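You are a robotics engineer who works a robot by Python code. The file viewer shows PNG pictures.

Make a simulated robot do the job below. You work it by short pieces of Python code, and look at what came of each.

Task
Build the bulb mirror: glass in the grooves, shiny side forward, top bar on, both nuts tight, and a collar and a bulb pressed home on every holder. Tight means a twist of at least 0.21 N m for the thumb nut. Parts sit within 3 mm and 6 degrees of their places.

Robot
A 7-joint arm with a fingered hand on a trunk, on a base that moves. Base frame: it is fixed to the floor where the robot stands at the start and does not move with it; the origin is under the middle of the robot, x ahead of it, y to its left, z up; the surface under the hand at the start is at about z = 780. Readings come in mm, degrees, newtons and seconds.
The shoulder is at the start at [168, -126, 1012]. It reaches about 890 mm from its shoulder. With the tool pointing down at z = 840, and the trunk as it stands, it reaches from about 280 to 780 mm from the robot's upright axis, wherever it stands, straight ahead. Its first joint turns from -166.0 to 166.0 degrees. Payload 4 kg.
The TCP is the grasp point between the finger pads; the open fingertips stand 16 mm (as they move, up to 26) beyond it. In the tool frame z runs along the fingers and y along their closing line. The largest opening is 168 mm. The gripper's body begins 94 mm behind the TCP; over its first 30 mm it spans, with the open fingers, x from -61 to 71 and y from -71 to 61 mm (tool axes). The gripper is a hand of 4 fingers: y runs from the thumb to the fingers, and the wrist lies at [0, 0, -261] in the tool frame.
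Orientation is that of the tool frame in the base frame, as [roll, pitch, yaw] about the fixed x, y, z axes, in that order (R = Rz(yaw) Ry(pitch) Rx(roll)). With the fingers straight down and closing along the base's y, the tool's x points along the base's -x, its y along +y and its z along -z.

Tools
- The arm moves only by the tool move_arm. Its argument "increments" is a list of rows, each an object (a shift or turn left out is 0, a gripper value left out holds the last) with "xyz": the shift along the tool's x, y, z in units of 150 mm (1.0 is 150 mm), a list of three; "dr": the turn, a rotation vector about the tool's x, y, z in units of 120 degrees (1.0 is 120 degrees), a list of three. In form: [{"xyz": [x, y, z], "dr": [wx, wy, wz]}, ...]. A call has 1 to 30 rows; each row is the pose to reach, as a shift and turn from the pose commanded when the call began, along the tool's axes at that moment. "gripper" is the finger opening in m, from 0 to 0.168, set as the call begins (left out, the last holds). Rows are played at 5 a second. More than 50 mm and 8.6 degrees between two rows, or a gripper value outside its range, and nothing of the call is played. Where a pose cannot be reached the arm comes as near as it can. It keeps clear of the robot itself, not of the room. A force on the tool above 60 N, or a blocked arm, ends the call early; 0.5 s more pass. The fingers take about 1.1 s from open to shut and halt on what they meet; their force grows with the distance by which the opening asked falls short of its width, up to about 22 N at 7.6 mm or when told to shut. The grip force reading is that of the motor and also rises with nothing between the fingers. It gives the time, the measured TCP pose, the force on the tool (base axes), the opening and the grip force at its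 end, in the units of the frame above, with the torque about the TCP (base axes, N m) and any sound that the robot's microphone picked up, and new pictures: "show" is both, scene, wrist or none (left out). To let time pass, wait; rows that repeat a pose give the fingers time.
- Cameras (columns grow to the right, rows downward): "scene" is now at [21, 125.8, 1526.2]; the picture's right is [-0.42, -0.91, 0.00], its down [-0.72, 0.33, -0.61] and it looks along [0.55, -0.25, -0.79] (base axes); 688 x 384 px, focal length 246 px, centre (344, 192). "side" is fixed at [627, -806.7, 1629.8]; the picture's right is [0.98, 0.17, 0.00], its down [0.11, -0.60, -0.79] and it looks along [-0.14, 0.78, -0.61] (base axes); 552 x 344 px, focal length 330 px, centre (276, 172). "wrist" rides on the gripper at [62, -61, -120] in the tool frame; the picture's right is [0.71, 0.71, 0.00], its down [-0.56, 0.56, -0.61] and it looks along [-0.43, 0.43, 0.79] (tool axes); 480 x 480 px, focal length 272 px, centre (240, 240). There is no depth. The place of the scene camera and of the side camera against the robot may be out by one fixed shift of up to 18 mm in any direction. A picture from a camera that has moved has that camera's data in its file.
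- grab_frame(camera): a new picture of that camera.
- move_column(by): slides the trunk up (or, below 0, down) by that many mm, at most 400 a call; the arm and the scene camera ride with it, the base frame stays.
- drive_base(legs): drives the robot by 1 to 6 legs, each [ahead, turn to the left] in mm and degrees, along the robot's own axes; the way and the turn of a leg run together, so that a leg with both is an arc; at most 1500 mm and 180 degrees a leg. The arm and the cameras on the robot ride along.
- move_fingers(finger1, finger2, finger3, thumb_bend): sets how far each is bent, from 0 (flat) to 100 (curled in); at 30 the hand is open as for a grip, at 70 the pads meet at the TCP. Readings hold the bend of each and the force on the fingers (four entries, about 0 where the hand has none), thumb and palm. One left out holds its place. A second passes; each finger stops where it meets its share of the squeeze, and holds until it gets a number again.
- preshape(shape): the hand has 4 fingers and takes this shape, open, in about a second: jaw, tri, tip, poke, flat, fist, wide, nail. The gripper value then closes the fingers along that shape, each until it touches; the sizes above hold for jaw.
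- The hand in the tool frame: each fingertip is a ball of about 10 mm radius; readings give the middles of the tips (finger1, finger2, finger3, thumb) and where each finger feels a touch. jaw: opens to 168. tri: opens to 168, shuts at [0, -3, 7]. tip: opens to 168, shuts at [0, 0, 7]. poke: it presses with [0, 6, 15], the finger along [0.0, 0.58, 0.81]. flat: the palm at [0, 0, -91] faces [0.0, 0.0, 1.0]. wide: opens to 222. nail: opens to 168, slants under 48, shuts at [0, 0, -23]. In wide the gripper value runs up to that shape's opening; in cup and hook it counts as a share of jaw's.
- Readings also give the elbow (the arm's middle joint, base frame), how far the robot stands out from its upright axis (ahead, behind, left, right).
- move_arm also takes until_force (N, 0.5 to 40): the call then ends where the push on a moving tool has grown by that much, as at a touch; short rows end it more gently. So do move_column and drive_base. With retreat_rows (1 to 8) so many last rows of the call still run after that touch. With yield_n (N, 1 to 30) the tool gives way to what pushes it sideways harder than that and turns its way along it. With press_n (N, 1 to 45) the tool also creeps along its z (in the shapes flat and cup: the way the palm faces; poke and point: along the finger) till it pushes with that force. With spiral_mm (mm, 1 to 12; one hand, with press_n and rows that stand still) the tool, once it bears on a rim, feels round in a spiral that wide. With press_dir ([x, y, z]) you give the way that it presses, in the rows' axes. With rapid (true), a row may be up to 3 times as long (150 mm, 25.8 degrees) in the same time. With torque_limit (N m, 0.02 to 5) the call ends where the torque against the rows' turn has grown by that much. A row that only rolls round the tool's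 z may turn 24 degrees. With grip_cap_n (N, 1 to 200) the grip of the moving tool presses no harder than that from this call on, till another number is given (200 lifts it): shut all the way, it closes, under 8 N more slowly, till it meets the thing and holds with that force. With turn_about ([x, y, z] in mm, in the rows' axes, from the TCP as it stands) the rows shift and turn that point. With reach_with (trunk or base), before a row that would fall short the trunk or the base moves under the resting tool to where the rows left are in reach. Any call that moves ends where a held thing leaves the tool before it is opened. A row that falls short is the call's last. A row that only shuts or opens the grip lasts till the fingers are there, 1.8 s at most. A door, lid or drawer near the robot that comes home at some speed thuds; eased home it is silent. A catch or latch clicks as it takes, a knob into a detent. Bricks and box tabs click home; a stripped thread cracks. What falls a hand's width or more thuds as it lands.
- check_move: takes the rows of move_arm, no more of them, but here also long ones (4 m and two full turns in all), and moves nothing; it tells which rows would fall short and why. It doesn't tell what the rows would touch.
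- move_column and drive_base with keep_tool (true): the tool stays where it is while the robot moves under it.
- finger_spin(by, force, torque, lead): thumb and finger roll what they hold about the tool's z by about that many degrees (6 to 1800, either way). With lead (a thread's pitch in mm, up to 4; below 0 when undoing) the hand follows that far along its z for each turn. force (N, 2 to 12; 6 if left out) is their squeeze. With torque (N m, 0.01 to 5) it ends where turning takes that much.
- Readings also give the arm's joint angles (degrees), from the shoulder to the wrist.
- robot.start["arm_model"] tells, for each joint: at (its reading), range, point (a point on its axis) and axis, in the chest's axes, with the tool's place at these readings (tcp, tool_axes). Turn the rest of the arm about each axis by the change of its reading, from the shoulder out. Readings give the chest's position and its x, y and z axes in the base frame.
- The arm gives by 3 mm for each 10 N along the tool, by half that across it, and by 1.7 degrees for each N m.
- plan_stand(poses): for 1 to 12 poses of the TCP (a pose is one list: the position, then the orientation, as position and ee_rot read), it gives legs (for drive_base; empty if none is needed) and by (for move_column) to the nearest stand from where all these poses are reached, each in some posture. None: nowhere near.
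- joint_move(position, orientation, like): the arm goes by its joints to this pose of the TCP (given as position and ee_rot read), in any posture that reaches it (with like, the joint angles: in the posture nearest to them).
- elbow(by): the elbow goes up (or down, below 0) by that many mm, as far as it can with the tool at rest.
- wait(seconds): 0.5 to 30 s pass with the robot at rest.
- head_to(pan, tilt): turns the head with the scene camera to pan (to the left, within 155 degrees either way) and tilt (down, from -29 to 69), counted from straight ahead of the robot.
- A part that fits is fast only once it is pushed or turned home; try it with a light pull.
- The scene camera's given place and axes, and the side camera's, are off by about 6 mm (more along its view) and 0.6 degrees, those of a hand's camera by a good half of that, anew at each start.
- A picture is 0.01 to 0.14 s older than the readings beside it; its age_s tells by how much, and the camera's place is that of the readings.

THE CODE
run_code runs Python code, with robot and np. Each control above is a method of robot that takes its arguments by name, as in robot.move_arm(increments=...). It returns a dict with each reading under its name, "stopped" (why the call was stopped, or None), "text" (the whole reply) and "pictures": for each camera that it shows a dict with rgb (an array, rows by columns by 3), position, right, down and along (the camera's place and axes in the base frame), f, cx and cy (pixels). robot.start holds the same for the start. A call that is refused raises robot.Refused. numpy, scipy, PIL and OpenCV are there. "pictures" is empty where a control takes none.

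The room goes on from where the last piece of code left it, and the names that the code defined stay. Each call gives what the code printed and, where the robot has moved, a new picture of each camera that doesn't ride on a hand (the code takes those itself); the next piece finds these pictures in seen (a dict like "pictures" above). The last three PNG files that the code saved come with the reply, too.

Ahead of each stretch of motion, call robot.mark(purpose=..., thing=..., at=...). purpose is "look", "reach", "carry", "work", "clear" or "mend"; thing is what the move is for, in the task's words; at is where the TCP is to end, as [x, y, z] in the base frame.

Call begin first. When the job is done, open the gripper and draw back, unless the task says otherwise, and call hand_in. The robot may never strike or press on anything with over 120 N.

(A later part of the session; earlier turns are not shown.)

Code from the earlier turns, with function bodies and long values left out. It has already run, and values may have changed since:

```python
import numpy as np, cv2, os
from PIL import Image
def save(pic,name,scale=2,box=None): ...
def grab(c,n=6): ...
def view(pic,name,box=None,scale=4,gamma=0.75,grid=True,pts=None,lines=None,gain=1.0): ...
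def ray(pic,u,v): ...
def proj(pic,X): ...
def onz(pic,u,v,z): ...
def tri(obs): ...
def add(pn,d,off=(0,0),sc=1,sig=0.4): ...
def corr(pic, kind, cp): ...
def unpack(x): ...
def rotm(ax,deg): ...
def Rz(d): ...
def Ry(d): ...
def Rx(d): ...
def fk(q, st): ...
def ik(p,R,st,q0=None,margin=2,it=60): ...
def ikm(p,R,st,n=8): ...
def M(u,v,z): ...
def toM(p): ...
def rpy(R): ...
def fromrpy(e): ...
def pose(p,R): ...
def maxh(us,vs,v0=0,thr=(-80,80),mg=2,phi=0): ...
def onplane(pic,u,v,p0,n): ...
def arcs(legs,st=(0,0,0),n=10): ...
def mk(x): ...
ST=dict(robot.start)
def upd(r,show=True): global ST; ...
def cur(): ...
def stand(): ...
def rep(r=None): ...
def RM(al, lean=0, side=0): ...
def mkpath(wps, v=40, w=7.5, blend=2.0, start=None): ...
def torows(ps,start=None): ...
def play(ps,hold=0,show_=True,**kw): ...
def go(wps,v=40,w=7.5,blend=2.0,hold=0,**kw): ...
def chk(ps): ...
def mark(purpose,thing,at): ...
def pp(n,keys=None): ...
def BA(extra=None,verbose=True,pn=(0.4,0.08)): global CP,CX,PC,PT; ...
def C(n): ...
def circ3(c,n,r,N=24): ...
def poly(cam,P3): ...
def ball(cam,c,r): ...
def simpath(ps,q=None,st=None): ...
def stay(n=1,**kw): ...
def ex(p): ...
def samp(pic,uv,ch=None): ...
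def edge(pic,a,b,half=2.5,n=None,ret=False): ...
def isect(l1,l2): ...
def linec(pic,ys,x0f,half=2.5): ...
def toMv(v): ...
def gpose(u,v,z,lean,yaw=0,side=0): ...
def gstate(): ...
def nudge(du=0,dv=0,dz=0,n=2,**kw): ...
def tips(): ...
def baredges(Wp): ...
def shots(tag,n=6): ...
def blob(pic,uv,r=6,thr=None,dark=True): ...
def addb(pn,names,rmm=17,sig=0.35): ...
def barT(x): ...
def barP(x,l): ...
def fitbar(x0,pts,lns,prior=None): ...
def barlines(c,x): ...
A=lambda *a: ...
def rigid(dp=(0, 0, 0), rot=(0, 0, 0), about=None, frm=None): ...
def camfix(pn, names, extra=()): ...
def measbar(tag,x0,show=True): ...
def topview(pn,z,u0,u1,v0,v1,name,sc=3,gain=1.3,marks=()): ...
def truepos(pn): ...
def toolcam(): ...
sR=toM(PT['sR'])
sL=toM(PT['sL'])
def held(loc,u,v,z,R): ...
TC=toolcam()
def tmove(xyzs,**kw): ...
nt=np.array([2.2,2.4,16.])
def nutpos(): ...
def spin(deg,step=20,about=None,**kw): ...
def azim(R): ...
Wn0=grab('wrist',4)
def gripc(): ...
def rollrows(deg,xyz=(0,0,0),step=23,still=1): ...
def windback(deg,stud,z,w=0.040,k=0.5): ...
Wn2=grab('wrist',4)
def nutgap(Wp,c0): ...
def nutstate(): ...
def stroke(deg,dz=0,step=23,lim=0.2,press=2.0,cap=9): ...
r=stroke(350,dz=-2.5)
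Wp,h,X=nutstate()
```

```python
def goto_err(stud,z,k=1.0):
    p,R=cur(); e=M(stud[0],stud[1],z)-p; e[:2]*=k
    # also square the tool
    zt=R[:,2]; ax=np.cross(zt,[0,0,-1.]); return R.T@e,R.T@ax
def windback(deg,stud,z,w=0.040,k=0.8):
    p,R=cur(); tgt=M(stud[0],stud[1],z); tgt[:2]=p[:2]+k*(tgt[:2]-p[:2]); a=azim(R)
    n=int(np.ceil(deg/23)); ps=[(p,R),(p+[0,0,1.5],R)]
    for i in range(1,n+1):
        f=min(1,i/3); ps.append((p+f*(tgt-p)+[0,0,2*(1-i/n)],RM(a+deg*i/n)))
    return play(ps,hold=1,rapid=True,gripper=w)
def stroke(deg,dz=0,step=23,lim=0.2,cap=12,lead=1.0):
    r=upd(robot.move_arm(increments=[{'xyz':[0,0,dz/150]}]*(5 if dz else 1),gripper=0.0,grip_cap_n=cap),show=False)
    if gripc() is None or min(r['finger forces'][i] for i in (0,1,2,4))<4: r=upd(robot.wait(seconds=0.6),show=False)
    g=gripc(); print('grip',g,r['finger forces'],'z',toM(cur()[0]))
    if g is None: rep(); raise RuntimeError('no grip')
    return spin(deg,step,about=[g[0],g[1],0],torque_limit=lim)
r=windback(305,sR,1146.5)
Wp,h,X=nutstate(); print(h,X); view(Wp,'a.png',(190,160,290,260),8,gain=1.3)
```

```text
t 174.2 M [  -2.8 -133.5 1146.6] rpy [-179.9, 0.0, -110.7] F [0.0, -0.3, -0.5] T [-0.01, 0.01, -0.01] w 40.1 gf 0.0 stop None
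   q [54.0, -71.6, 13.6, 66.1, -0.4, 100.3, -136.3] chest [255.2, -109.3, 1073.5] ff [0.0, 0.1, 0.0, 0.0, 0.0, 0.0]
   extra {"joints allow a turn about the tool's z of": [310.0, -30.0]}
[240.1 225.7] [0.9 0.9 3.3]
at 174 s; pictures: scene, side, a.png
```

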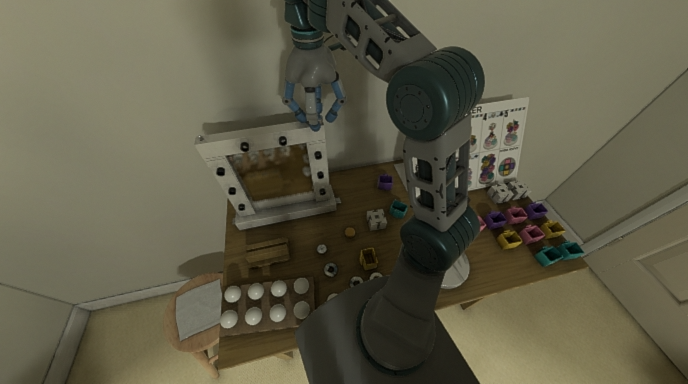

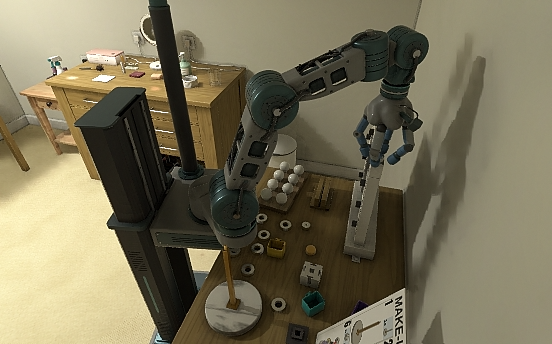

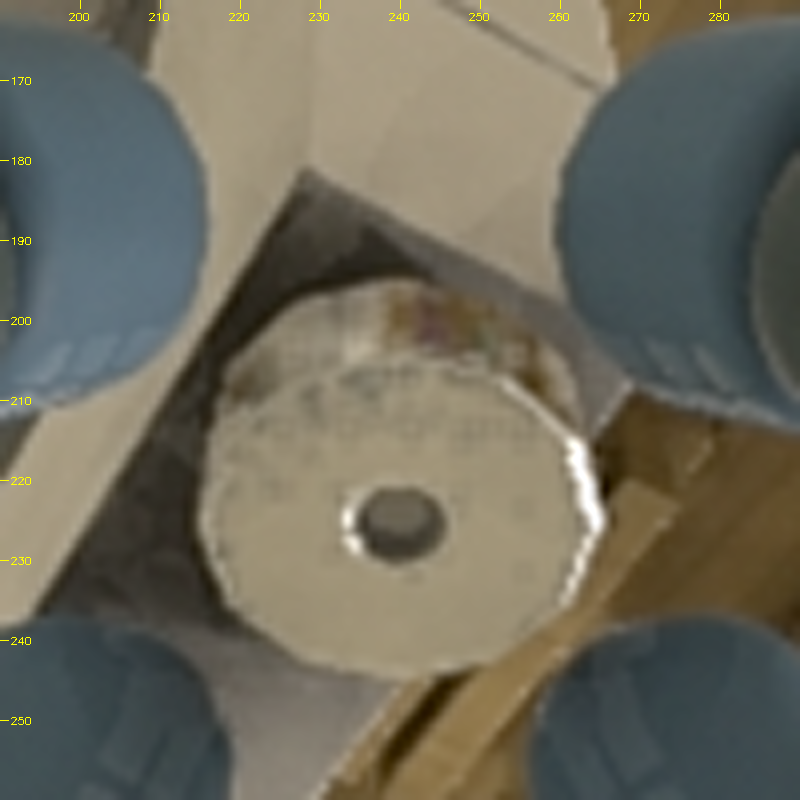

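```python
def allow(): return ST.get("joints allow a turn about the tool's z of",[300,0])[0]
ims=[]
def crop(Wp,box=(205,170,275,255),sc=6):
    a=(np.clip(Wp['rgb']*1.3/255,0,1)**0.75*255).astype(np.uint8)[box[1]:box[3],box[0]:box[2]]
    return cv2.resize(a,None,fx=sc,fy=sc,interpolation=cv2.INTER_CUBIC)
for k in range(2):
    dg=min(300,allow()-8)
    r=stroke(dg)
    if r['stopped']: break
    r=windback(dg,sR,1146)
    Wp,h,X=nutstate(); print(h,X); ims.append(crop(Wp))
ims.append(crop(grab('wrist',3)))
Image.fromarray(np.hstack(ims)).save('a.png')
```

```text
grip [0.5 0.5 6.5] [10.6, 11.2, 10.6, 0.0, 10.8, 0.0] z [  -2.9 -133.5 1146.1]
t 178.8 M [  -2.8 -132.1 1144.9] rpy [179.9, 0.0, -51.2] F [-1.4, -2.1, 0.3] T [-0.05, 0.01, 0.01] w 23.0 gf 12.0 stop None
   q [40.6, -55.7, 4.8, 77.3, -0.5, 97.9, 161.5] chest [255.6, -109.6, 1073.9] ff [11.4, 11.7, 10.6, 0.1, 9.7, 0.0]
   extra {'touch': [[15.7, -0.7, 6.0], [0.1, 14.6, 6.7], [-11.8, -0.3, 7.3], [0.4, -13.1, 5.1]], "joints allow a turn about the tool's z of": [10.0, -340.0]}
t 183.1 M [  -2.8 -132.5 1148.4] rpy [-179.7, 0.2, -110.9] F [-0.4, 0.3, -0.2] T [-0.01, 0.03, 0.02] w 40.6 gf 0.1 stop None
   q [55.4, -73.3, 14.3, 64.5, -0.4, 100.9, -135.9] chest [255.4, -109.5, 1073.4] ff [0.0, 0.1, 0.0, 0.0, 0.1, 0.1]
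   extra {"joints allow a turn about the tool's z of": [310.0, -30.0]}
[238.2 223.3] [0.2 0.2 5.7]
grip [ 0.5 -0.6  7. ] [8.2, 8.0, 7.5, 0.0, 6.2, 0.0] z [  -4.1 -132.4 1148. ]
t 187.8 M [  -3.3 -134.8 1152.6] rpy [-179.8, -0.2, 4.1] F [-2.1, -1.0, 0.9] T [-0.05, -0.01, -0.13] w 23.0 gf 11.7 stop stopped in row 12: the torque grew by the amount asked; the commanded pose is now the measured one
   q [43.5, -58.9, 6.5, 73.7, 0.9, 99.6, 105.4] chest [255.2, -109.5, 1073.7] ff [6.3, 6.2, 8.3, 0.1, 4.1, 0.0]
   extra {'touch': [[13.4, 1.4, 13.9], [-2.2, 11.9, 13.3], [-12.8, -3.1, 13.3], [2.7, -16.0, 14.4]], "joints allow a turn about the tool's z of": [70.0, -280.0], 'stopped in row 12': 'the torque grew by the amount asked; the commanded pose is now the measured one'}
at 188 s; pictures: scene, side, a.png
```

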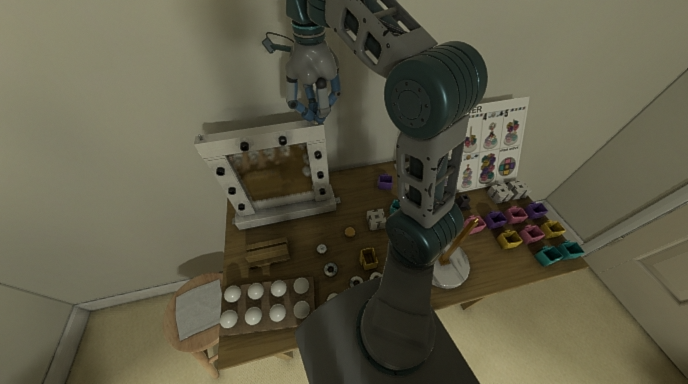

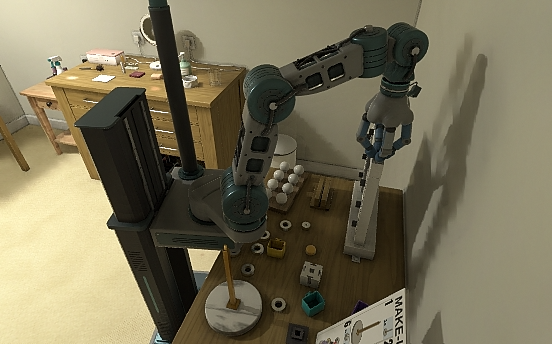

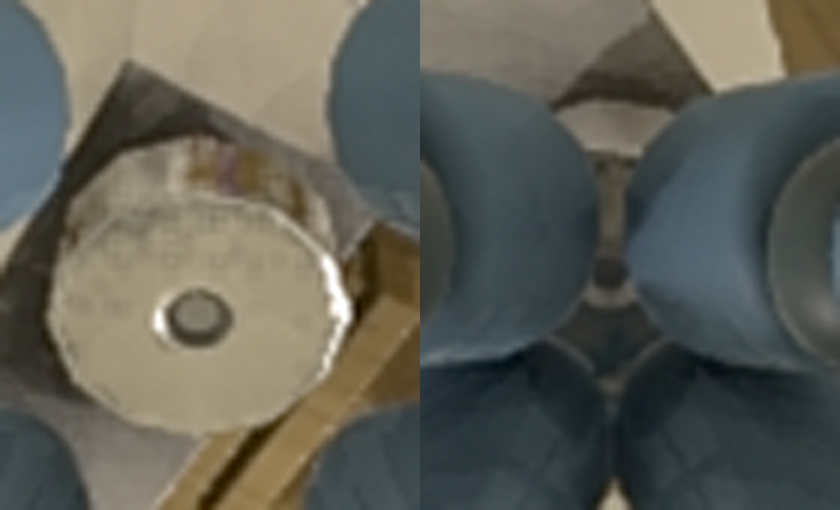

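```python
def stroke(deg,zt=1145.6,step=23,lim=0.2,cap=11,press=1.5):
    dz=toM(cur()[0])[2]-zt; dz=dz if abs(dz)>0.7 else 0
    if dz>0: rows=[{'xyz':[0,0,dz/150]}]*5
    elif dz<-1.2: rows=[{'xyz':[0,0,dz*0.7/150]}]*5
    else: rows=[{'xyz':[0,0,0]}]
    r=upd(robot.move_arm(increments=rows,gripper=0.0,grip_cap_n=cap),show=False)
    if gripc() is None or min(r['finger forces'][i] for i in (0,1,2,4))<4: r=upd(robot.wait(seconds=0.6),show=False)
    g=gripc(); print('grip',g,r['finger forces'],'z',toM(cur()[0]))
    if g is None: rep(); raise RuntimeError('no grip')
    kw=dict(press_n=press) if press else {}
    return spin(deg,step,about=[g[0],g[1],0],torque_limit=lim,**kw)
ims=[]
r=windback(245,sR,1146)
Wp,h,X=nutstate(); print(h,X); ims.append(crop(Wp))
dg=min(300,allow()-8); r=stroke(dg)
ims.append(crop(grab('wrist',3)))
Image.fromarray(np.hstack(ims)).save('a.png')
```

```text
t 191.5 M [  -3.5 -134.  1145.6] rpy [179.8, -0.1, -110.2] F [0.1, -0.5, -0.7] T [0.01, -0.01, 0.01] w 39.0 gf 0.0 stop None
   q [54.2, -71.8, 13.8, 65.7, 0.5, 100.7, -137.7] chest [255.5, -109.4, 1073.4] ff [0.1, 0.0, 0.0, 0.1, 0.1, 0.0]
   extra {"joints allow a turn about the tool's z of": [310.0, -30.0]}
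[237.7 226.9] [-0.  -0.   2.2]
grip [0.3 0.3 7.4] [4.8, 4.3, 6.4, 0.0, 7.0, 0.1] z [  -1.7 -133.  1146.1]
t 193.6 M [  -2.4 -133.1 1145.9] rpy [180.0, 0.2, -130.5] F [1.3, 0.2, 0.2] T [0.01, -0.05, -0.23] w 21.8 gf 11.4 stop stopped in row 3: the torque grew by the amount asked; the commanded pose is now the measured one
   q [52.1, -69.4, 11.9, 68.3, 0.7, 99.6, -118.0] chest [255.7, -109.3, 1073.4] ff [9.6, 9.8, 11.5, 0.1, 12.5, 0.0]
   extra {'touch': [[14.0, -0.4, 5.9], [0.7, 15.0, 5.8], [-13.0, 0.0, 6.8], [-0.1, -12.9, 6.6]], "joints allow a turn about the tool's z of": [300.0, -50.0], 'stopped in row 3': 'the torque grew by the amount asked; the commanded pose is now the measured one'}
at 194 s; pictures: scene, side, a.png
```

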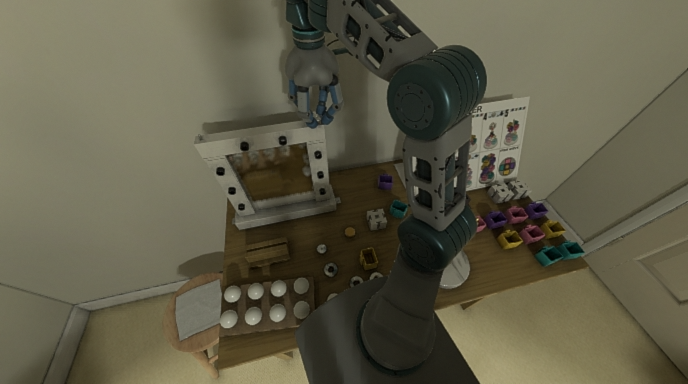

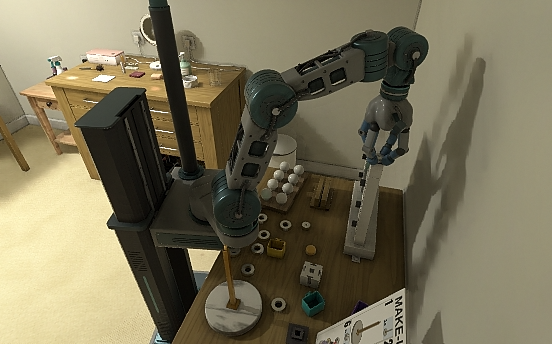

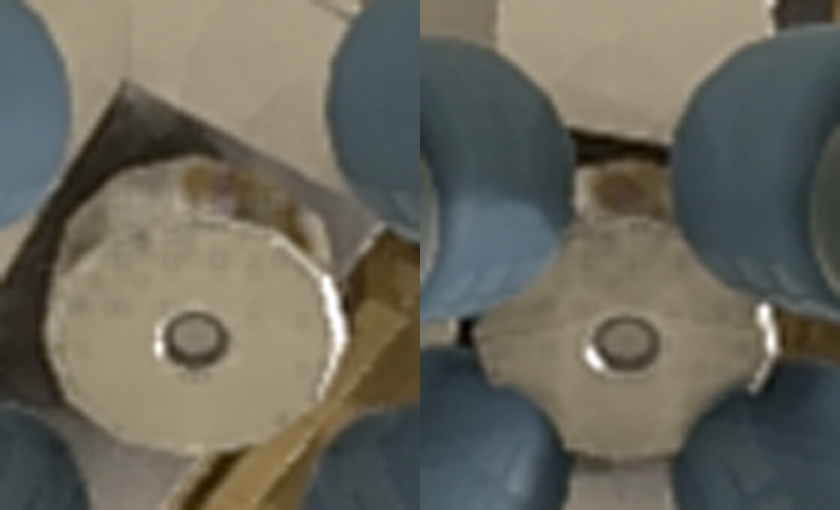

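```python
def creep(target=0.29,step=2.5,maxdeg=40,stud=None):
    tot=0; a0=azim(cur()[1]); out=[]
    while tot<maxdeg:
        g=gripc(); g=np.zeros(3) if g is None else g
        r=upd(robot.move_arm(increments=[{'xyz':[0,0,0],'dr':[0,0,step/120]}]*2,turn_about=[float(g[0]),float(g[1]),0.]),show=False); tot+=step
        tz=r['wrist_torque'][2]; print(tot,'turned',round((a0-azim(cur()[1])+180)%360-180,1),'Tz',tz,'F',r['wrist_force'],'ff',r['finger forces'],r.get('sound'),r['stopped'])
        out.append(tz)
        if tz>=target or r['stopped'] or 'sound' in r: break
    return out
o=creep(0.28,2.5,15)
print(ST['text'])
view(grab('wrist',4),'a.png',(200,170,280,260),10,gain=1.3)
```

```text
2.5 turned 2.3 Tz -0.15 F [2.8, -1.0, 0.3] ff [9.4, 9.5, 11.5, 0.0, 12.7, 0.1] None None
5.0 turned 4.6 Tz 0.01 F [0.5, 1.8, 0.1] ff [9.4, 10.0, 11.8, 0.1, 11.7, 0.0] None None
7.5 turned 7.0 Tz 0.08 F [0.4, 1.5, 0.8] ff [9.9, 9.5, 10.9, 0.0, 11.2, 0.0] None None
10.0 turned 9.4 Tz 0.21 F [2.4, -0.1, 0.2] ff [10.4, 9.2, 11.8, 0.0, 12.6, 0.0] None None
12.5 turned 11.6 Tz 0.31 F [1.3, 0.4, 1.8] ff [10.9, 10.2, 12.4, 0.0, 12.7, 0.0] None None
clock: 196.6
position: [766.8, -87.4, 1145.9]
ee_rot: [179.9, 0.3, -142.1]
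wrist_force: [1.3, 0.4, 1.8]
wrist_torque: [-0.06, -0.02, 0.31]
width: 21.1
gripper_force: 11.1
shape: jaw
bend: [65.0, 64.0, 65.0, 66.0]
finger forces: [10.9, 10.2, 12.4, 0.0, 12.7, 0.0]
fingertips: [[21.2, 0.4, 6.7], [0.5, 22.2, 6.0], [-20.1, 0.1, 8.2], [-0.2, -18.6, 7.2]]
touch: [[14.2, 1.7, 6.1], [-1.8, 15.3, 6.8], [-13.5, -1.1, 7.0], [1.2, -12.9, 7.6]]
joint angles: [51.2, -68.4, 11.2, 69.2, 1.1, 99.3, -106.9]
elbow: [512.6, -190.9, 1325.1]
joints allow a turn about the tool's z of: [290.0, -70.0]
trunk travel left (down, up): [-557.0, 33.0]
robot x, y, heading: [254.0, -107.3, 4.8]
stands out: [576.0, 262.0, 267.0, 267.0]
chest position: [255.6, -109.4, 1073.4]
chest axes: [[0.9964, 0.0853, 0.0], [-0.0853, 0.9964, 0.0001], [0.0, -0.0001, 1.0]]
head pan, tilt: [-24.6, 52.5]
at 197 s; pictures: scene, side, a.png
```

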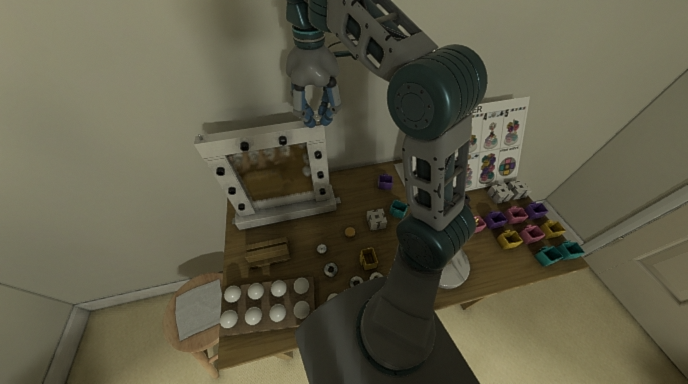

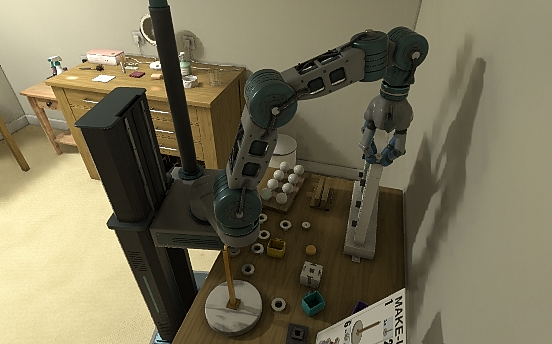

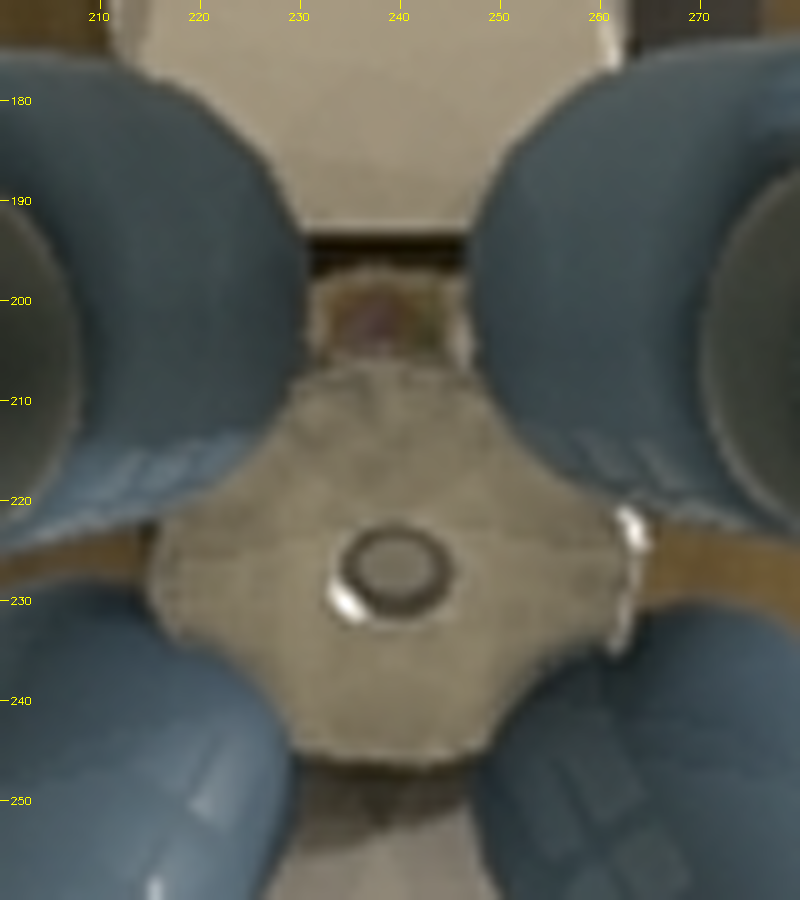

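```python
mark('clear','thumb nut',M(sR[0],sR[1],1180))
r=stay(1,gripper=0.043,grip_cap_n=200)
r=upd(robot.move_column(by=32))
Wa,Sa,Da=shots('22',4)
view(Wa,'b.png',(190,140,290,240),8,gain=1.3)
na=toM(PT['nA']); print(na)
wps=[(M(-90,-115,1180),RM(290)),(M(-170,-90,1080),RM(315)),(M(na[0],na[1],960),RM(329)),(M(na[0],na[1],848),RM(329))]
ps=mkpath(wps,v=36,blend=2.5); print(len(ps)); c_=chk(ps); sp=simpath(ps); print(sp[-1])
if 'every row is in reach' in c_:
    mark('reach','thumb nut',M(na[0],na[1],799))
    r=play(ps,hold=1)
    Wa,Sa,Da=shots('23',4)
    view(Wa,'a.png',(90,40,390,300),4,gain=1.3,pts=pp('W23',['nA','gold','c1']))
    view(Da,'c.png',(350,130,410,190),14,gain=1.2)
```

```text
t 197.9 M [  -2.5 -133.4 1145.8] rpy [179.9, 0.3, -142.6] F [-0.3, 0.1, 0.9] T [0.02, -0.01, -0.02] w 43.1 gf 0.1 stop None
   q [51.2, -68.4, 11.2, 69.3, 1.2, 99.3, -106.6] chest [255.5, -109.3, 1073.4] ff [0.0, 0.0, 0.0, 0.0, 0.0, 0.0]
   extra {'mean force': [0.32, -0.01, 0.41], "joints allow a turn about the tool's z of": [290.0, -70.0]}
t 198.9 M [  -2.5 -135.1 1177.2] rpy [179.9, 0.2, -142.6] F [-0.1, 0.7, 1.0] T [-0.04, 0.02, -0.02] w 44.0 gf 0.1 stop None
   q [53.0, -70.4, 12.2, 68.1, 1.1, 99.5, -106.2] chest [255.4, -108.5, 1105.6] ff [0.1, 0.0, 0.0, 0.0, 0.0, 0.0]
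[-177.8  -87.2  794.2]
16
every row is in reach
fingertips at the last pose, as now bent (base frame): [[602.0, -52.0, 841.0], [567.0, -26.0, 841.0], [593.0, 9.0, 840.0], [628.0, -18.0, 841.0]]
[  63.7 -107.5   20.1  130.1   -0.    29.8 -139.1    0. ]
t 202.7 M [-179.3  -85.1  846.8] rpy [-180.0, 0.2, -82.8] F [0.8, -0.7, 0.2] T [0.0, -0.04, 0.0] w 44.0 gf 0.0 stop None
   q [61.2, -105.9, 19.2, 131.6, -0.1, 29.1, -137.6] chest [255.4, -108.5, 1105.7] ff [0.0, 0.0, 0.0, 0.1, 0.0, 0.1]
   extra {"joints allow a turn about the tool's z of": [320.0, -30.0]}
at 203 s; pictures: scene, side, b.png, a.png, c.png
```

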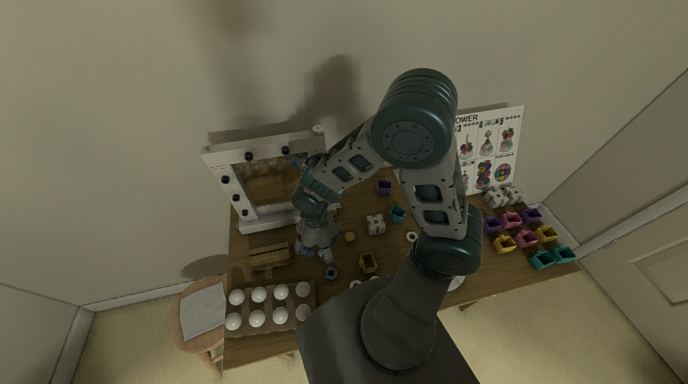

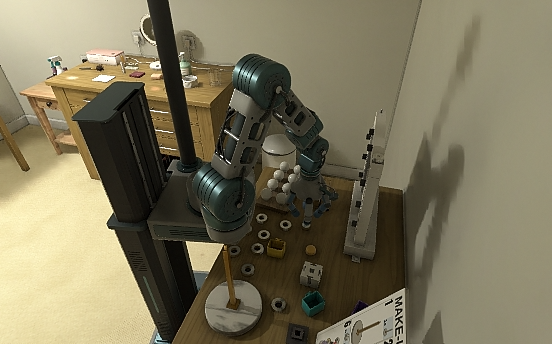

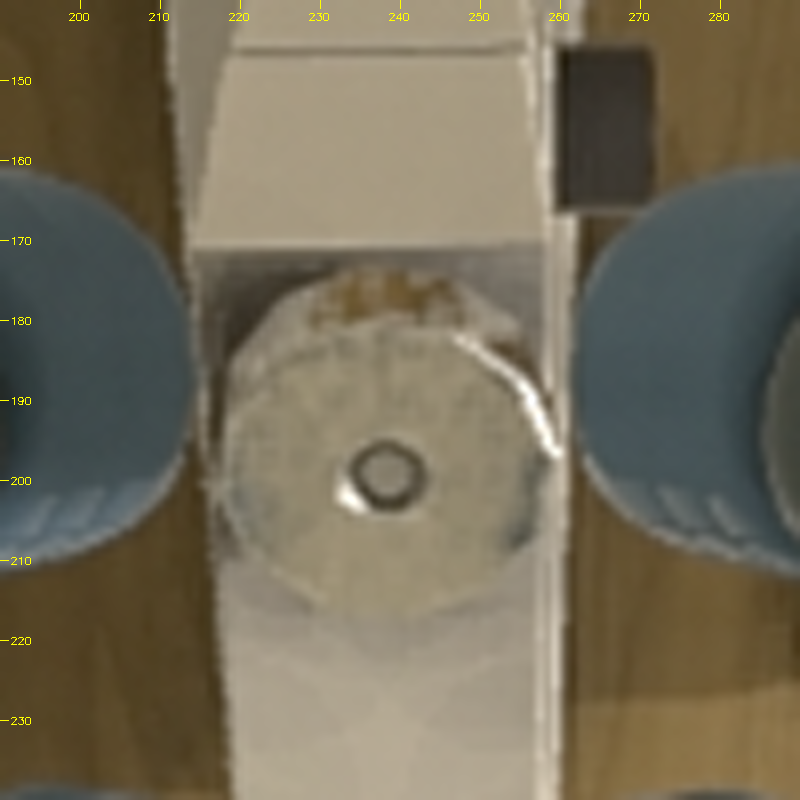

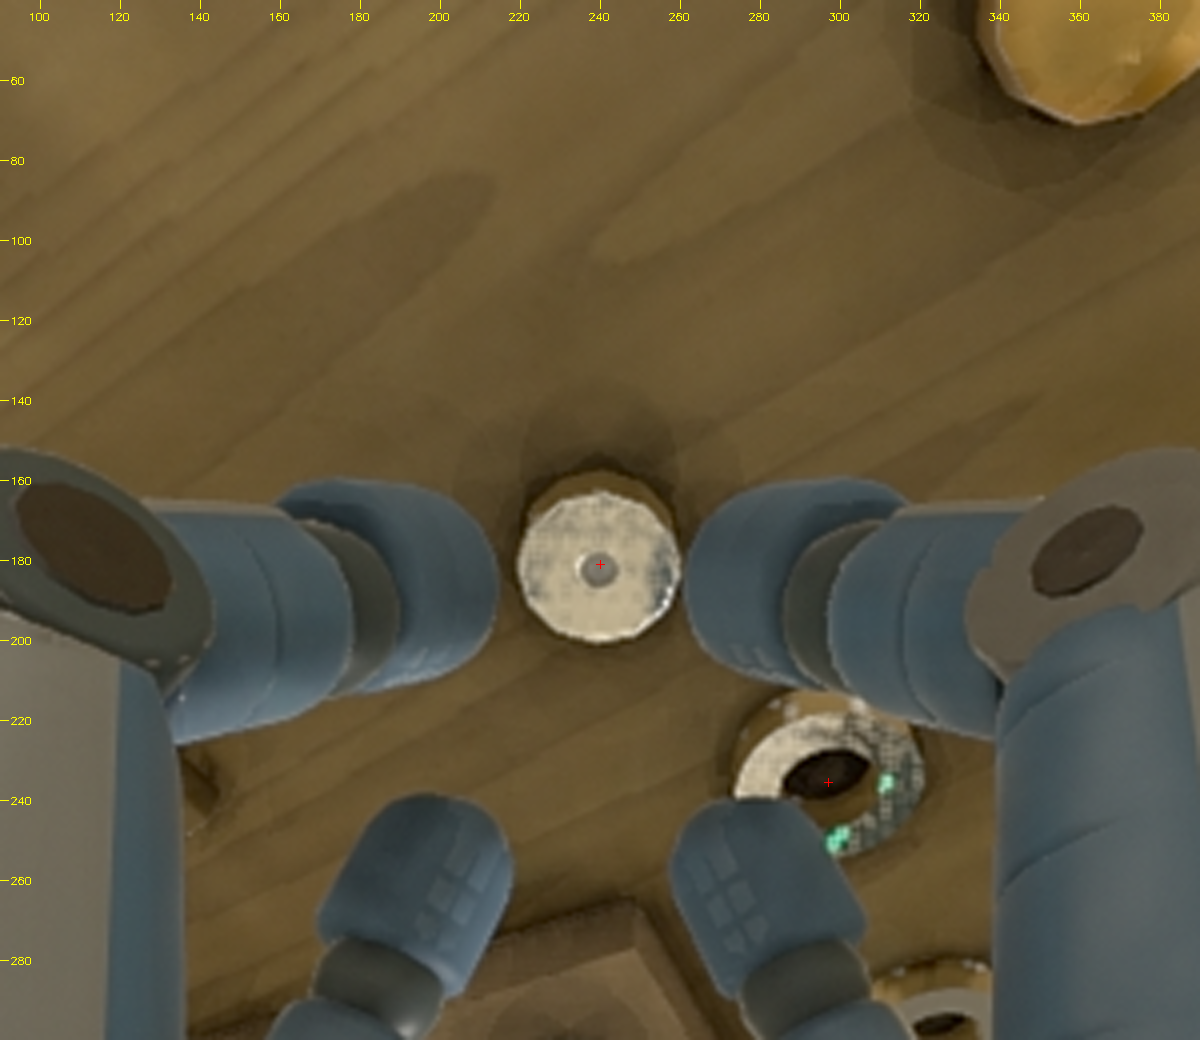

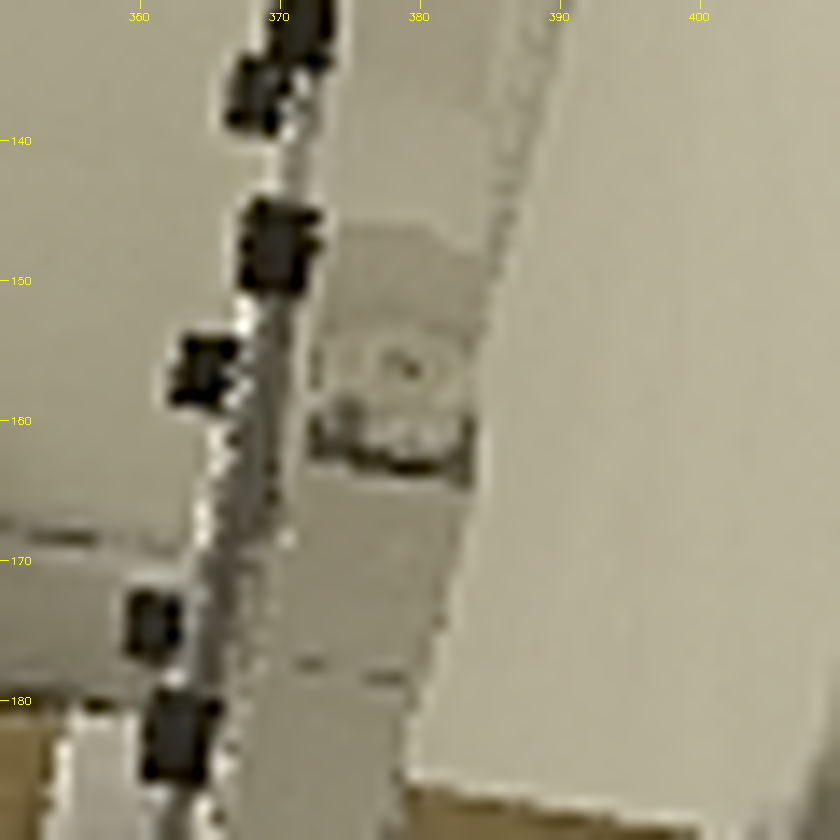

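```python
import inspect
rep()
print(ST['text'])
W,S,D=shots('24')
view(W,'w.png',scale=2,gain=1.3);view(S,'s.png',scale=2,gain=1.3);view(D,'d.png',scale=2,gain=1.3)
```

```text
t 202.7 M [-179.3  -85.1  846.8] rpy [-180.0, 0.2, -82.8] F [0.8, -0.7, 0.2] T [0.0, -0.04, 0.0] w 44.0 gf 0.0 stop None
   q [61.2, -105.9, 19.2, 131.6, -0.1, 29.1, -137.6] chest [255.4, -108.5, 1105.7] ff [0.0, 0.0, 0.0, 0.1, 0.0, 0.1]
   extra {"joints allow a turn about the tool's z of": [320.0, -30.0]}
clock: 202.7
position: [596.2, -20.1, 846.8]
ee_rot: [-180.0, 0.2, -82.8]
wrist_force: [0.8, -0.7, 0.2]
wrist_torque: [0.0, -0.04, 0.0]
width: 44.0
gripper_force: 0.0
shape: jaw
bend: [60.0, 60.0, 60.0, 59.0]
finger forces: [0.0, 0.0, 0.0, 0.1, 0.0, 0.1]
fingertips: [[31.2, 0.6, 6.1], [-0.1, 30.9, 5.7], [-30.4, 0.4, 6.8], [0.5, -31.5, 5.9]]
joint angles: [61.2, -105.9, 19.2, 131.6, -0.1, 29.1, -137.6]
elbow: [481.2, -150.1, 1342.5]
joints allow a turn about the tool's z of: [320.0, -30.0]
trunk travel left (down, up): [-589.0, 1.0]
robot x, y, heading: [254.0, -107.3, 4.8]
stands out: [434.0, 262.0, 267.0, 267.0]
chest position: [255.4, -108.5, 1105.7]
chest axes: [[0.9964, 0.0852, 0.0], [-0.0852, 0.9964, 0.0], [0.0, 0.0, 1.0]]
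head pan, tilt: [-24.6, 52.5]
at 203 s; pictures: w.png, s.png, d.png
```

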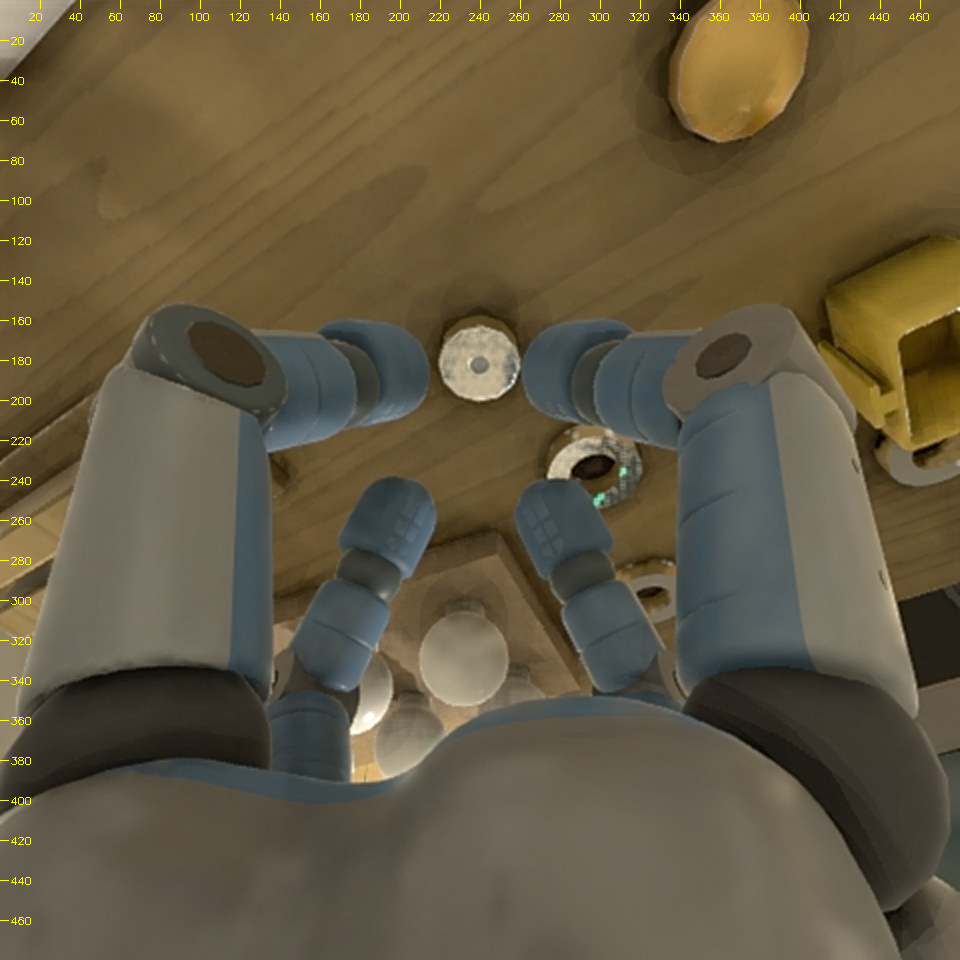

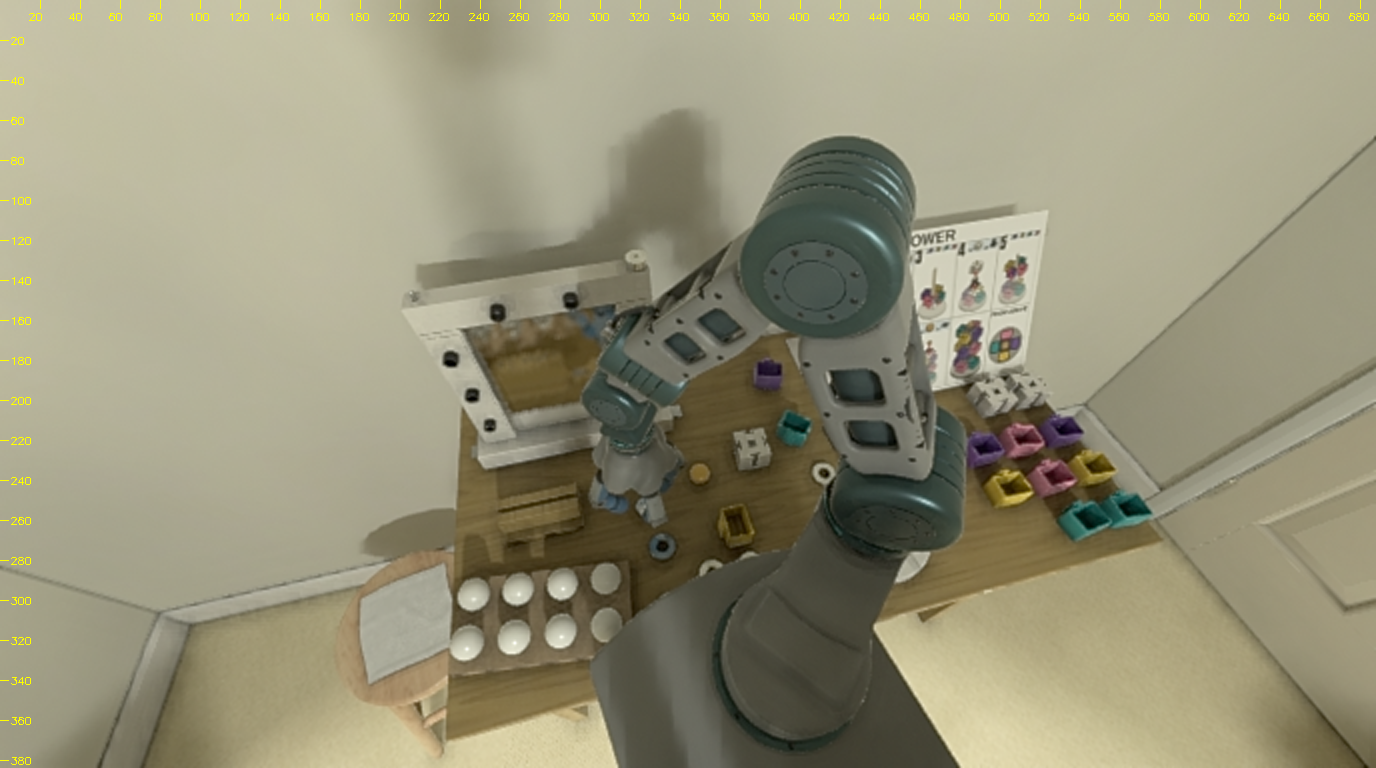

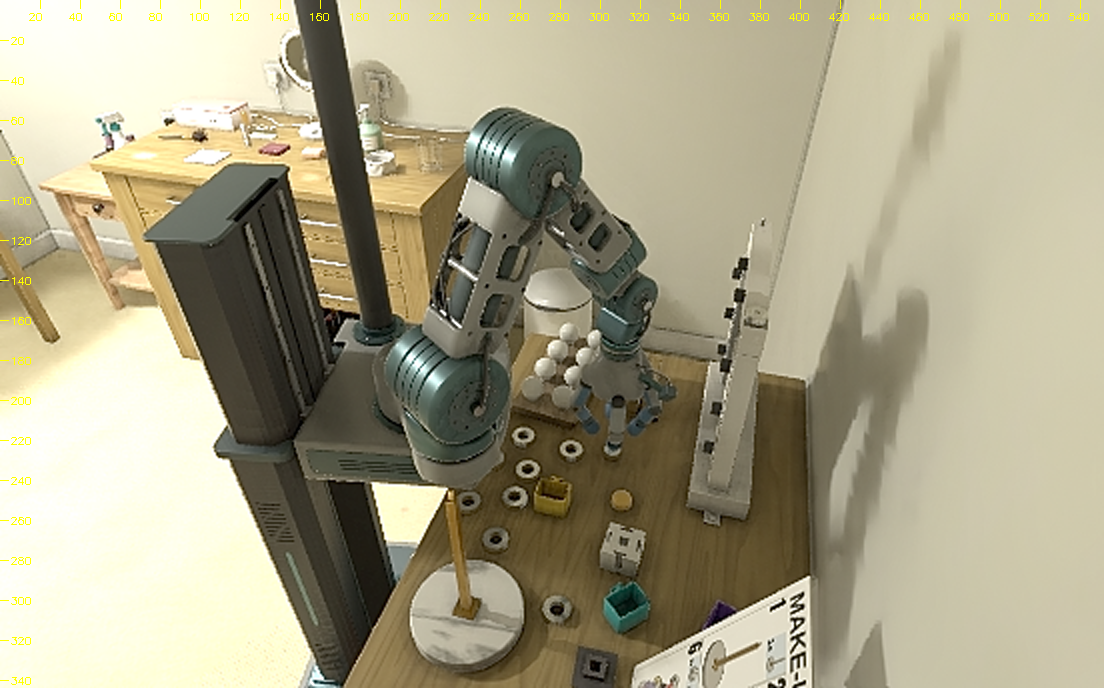

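```python
c=C('W24')
h=blob(W,(239.7,182.3),7); print(h)
for z in (792.5,793.5,794.5,795.5): print(z,toM(onz(c,*h,z)))
print(sL,sR,na,nt)
print(toM(cur()[0]))
view(W,'w.png',box=(200,140,280,220),scale=10,pts=[h])
```

```text
[239.9 182.7]
792.5 [-179.6  -86.1  792.5]
793.5 [-179.2  -86.4  793.5]
794.5 [-178.8  -86.6  794.5]
795.5 [-178.3  -86.9  795.5]
[  -3.3  137.2 1138.8] [  -2.8 -133.2 1138.8] [-177.8  -87.2  794.2] [ 2.2  2.4 16. ]
[-179.3  -85.1  846.8]
at 203 s; pictures: w.png
```

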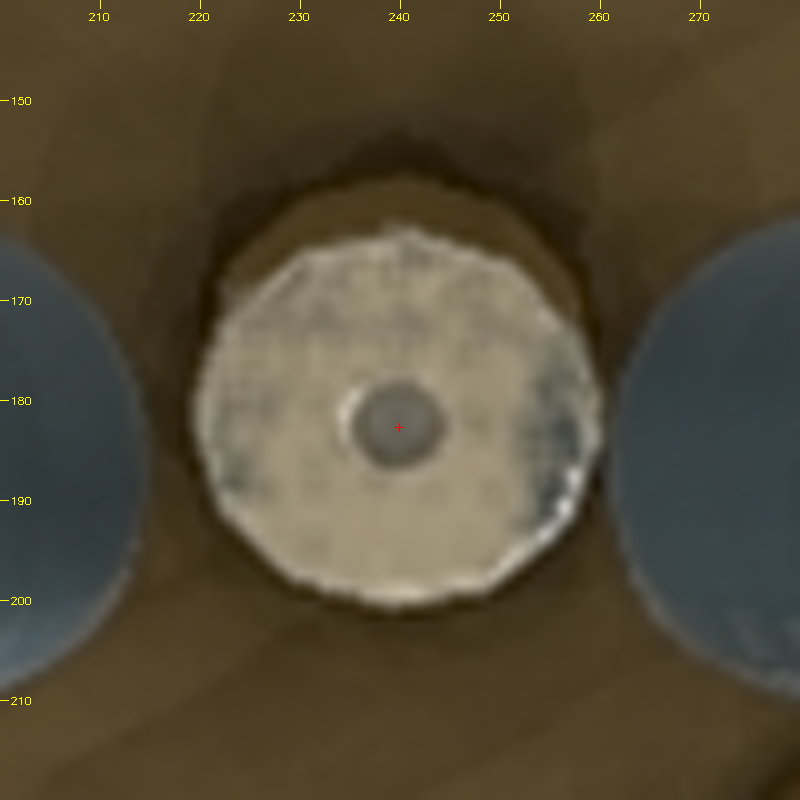

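```python
mark('reach','thumb nut',M(-178.6,-86.8,798.5))
go([(M(-178.6,-86.8,806),RM(329))],v=16,blend=1.5)
p=toM(cur()[0])
nudge(0.7*(-178.6-p[0]),0.7*(-86.8-p[1]),798-p[2],n=3,until_force=3)
W=grab('wrist',3);view(W,'w.png',box=(140,120,340,320),scale=4,gain=1.3)
```

```text
t 204.1 M [-177.5  -90.2  805.2] rpy [179.7, -0.2, -82.0] F [0.3, 0.5, 0.7] T [-0.01, 0.0, -0.03] w 44.0 gf 0.0 stop None
   q [63.8, -107.5, 28.9, 129.1, 0.0, 22.4, -139.3] chest [255.0, -109.3, 1106.8] ff [0.0, 0.0, 0.0, 0.0, 0.0, 0.1]
   extra {"joints allow a turn about the tool's z of": [320.0, -30.0]}
t 205.1 M [-177.9  -85.8  799.1] rpy [179.7, -0.2, -82.0] F [-0.1, -0.2, 1.4] T [0.0, -0.01, 0.03] w 44.0 gf 0.1 stop None
   q [63.3, -107.4, 30.4, 128.7, 0.0, 21.2, -139.0] chest [254.9, -109.5, 1106.8] ff [0.0, 0.0, 0.0, 0.0, 0.0, 0.0]
   extra {"joints allow a turn about the tool's z of": [320.0, -30.0]}
at 205 s; pictures: scene, side, w.png
```

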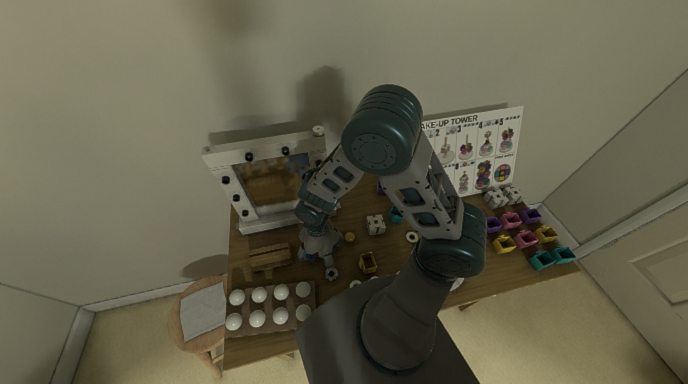

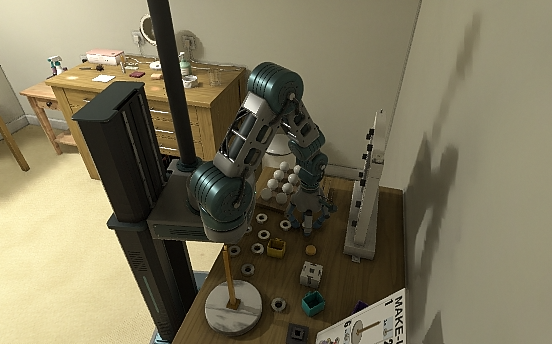

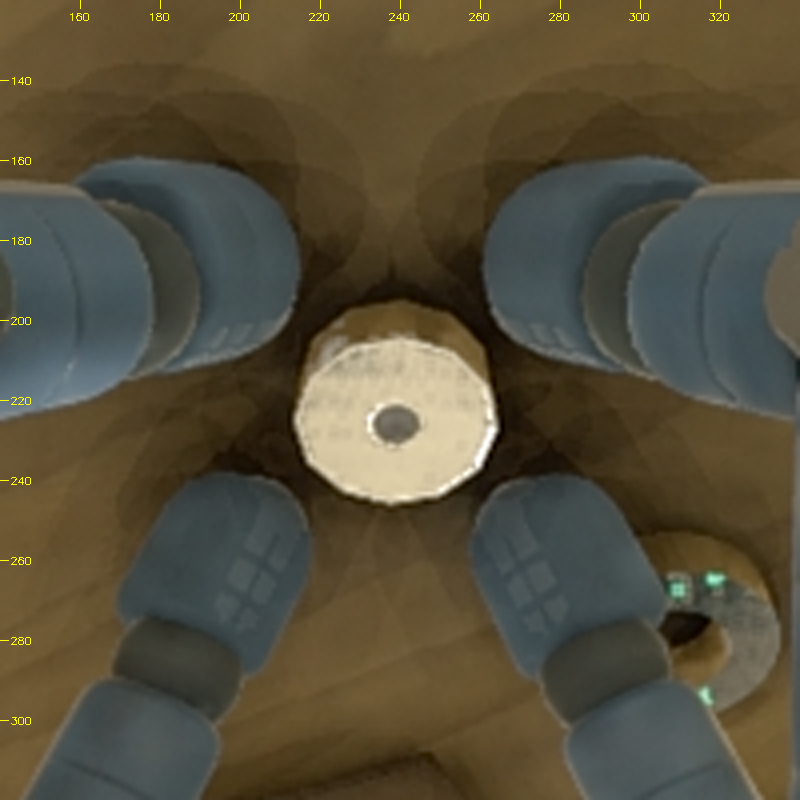

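```python
play([(cur()[0]+[0,0,-1.0],cur()[1])]*6,gripper=0.0)
print(gripc(),ST.get('touch'))
W,h,X=nutstate();print(h,X)
view(W,'w.png',box=(140,120,340,320),scale=4,gain=1.3,pts=[h])
```

```text
t 206.8 M [-178.3  -86.8  797.8] rpy [179.7, -0.3, -82.2] F [0.0, 0.7, 0.6] T [-0.01, 0.01, 0.01] w 24.7 gf 22.3 stop None
   q [63.3, -107.5, 30.6, 128.8, 0.0, 21.0, -138.8] chest [254.8, -109.5, 1106.8] ff [19.8, 19.7, 19.7, 0.1, 21.2, 0.0]
   extra {'mean force': [-0.2, 0.44, 0.73], 'touch': [[15.1, -0.2, 6.1], [0.2, 14.0, 6.6], [-11.8, -0.1, 6.1], [-0.1, -13.2, 6.1]], "joints allow a turn about the tool's z of": [320.0, -30.0]}
[0.8 0.1 6.2] [[15.1, -0.2, 6.1], [0.2, 14.0, 6.6], [-11.8, -0.1, 6.1], [-0.1, -13.2, 6.1]]
[239.5 227.5] [0.7 0.7 1.6]
at 207 s; pictures: scene, side, w.png
```

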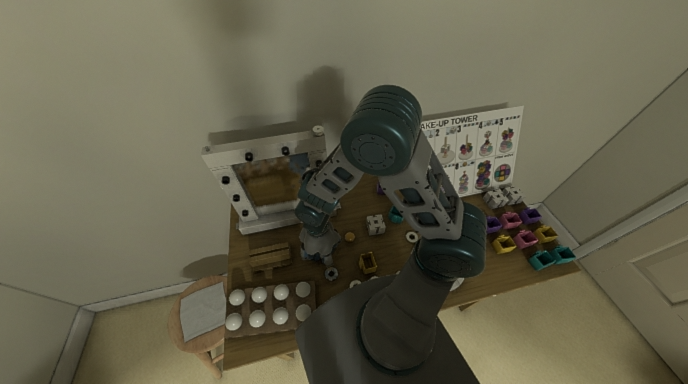

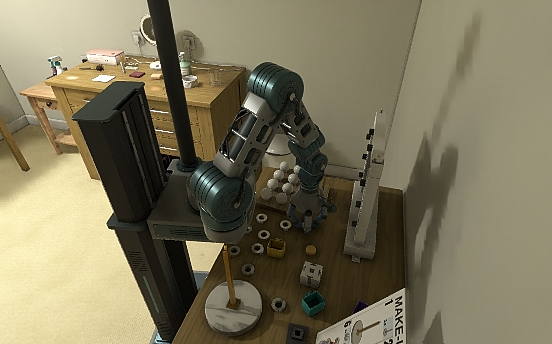

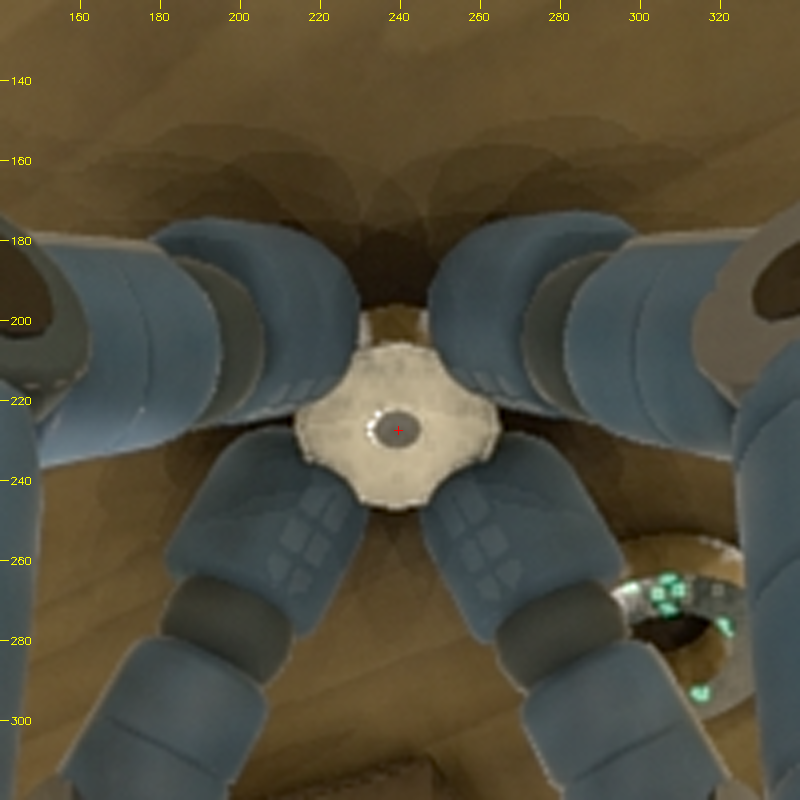

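```python
nt=np.array([1.4,0.3,16.0])
R=RM(329)
wps=[(M(-178,-86,830),R,16),(M(-176,-60,900),R,40),(M(-168,20,1040),R,45),(M(-120,90,1172),R,45),(M(-60,122,1194),R,35),held(nt,sL[0],sL[1],1174,R)+(22,)]
ps=mkpath(wps,blend=2.0)
print(len(ps))
Q=simpath(ps)
with np.printoptions(precision=0,suppress=True,linewidth=150):
    for (p,_),q in zip(ps,Q): print(toM(p),q)
r=chk(ps)
```

```text
18
[-178.  -87.  802.] [  63. -107.   30.  129.    0.   22. -139.    0.]
[-178.  -86.  813.] [  64. -108.   28.  129.    0.   24. -139.    0.]
[-178.  -83.  834.] [  63. -108.   24.  129.   -0.   27. -139.    0.]
[-177.  -73.  865.] [  62. -108.   19.  128.   -0.   34. -137.    0.]
[-176.  -57.  902.] [  60. -108.   14.  124.   -0.   42. -136.    0.]
[-174.  -37.  940.] [  58. -107.   11.  119.   -0.   50. -134.    0.]
[-172.  -15.  978.] [  54. -105.    9.  113.   -0.   58. -132.    0.]
[-169.    6. 1016.] [  51. -103.    8.  106.   -0.   66. -130.    0.]
[-162.   27. 1054.] [  46. -100.    8.   98.    0.   74. -129.    0.]
[-149.   47. 1091.] [  42.  -95.    9.   89.    0.   81. -129.    0.]
[-136.   67. 1129.] [  36.  -89.   12.   79.    0.   89. -130.    0.]
[-119.   86. 1161.] [  30.  -82.   15.   68.    0.   97. -131.    0.]
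[ -96.  103. 1180.] [  24.  -74.   19.   58.   -0.  103. -133.    0.]
[ -68.  117. 1189.] [  18.  -65.   24.   50.    0.  107. -137.    0.]
[ -45.  126. 1193.] [  14.  -57.   28.   43.    0.  110. -140.    0.]
[ -24.  133. 1191.] [  10.  -50.   31.   38.    0.  112. -142.    0.]
[  -9.  137. 1190.] [   6.  -44.   33.   34.    0.  113. -145.    0.]
[  -3.  139. 1190.] [   4.  -42.   34.   32.   -0.  114. -145.    0.]
every row is in reach
fingertips at the last pose, as now bent (base frame): [[796.0, 163.0, 1186.0], [774.0, 181.0, 1186.0], [791.0, 203.0, 1186.0], [813.0, 187.0, 1187.0]]
at 207 s; pictures: scene, side
```

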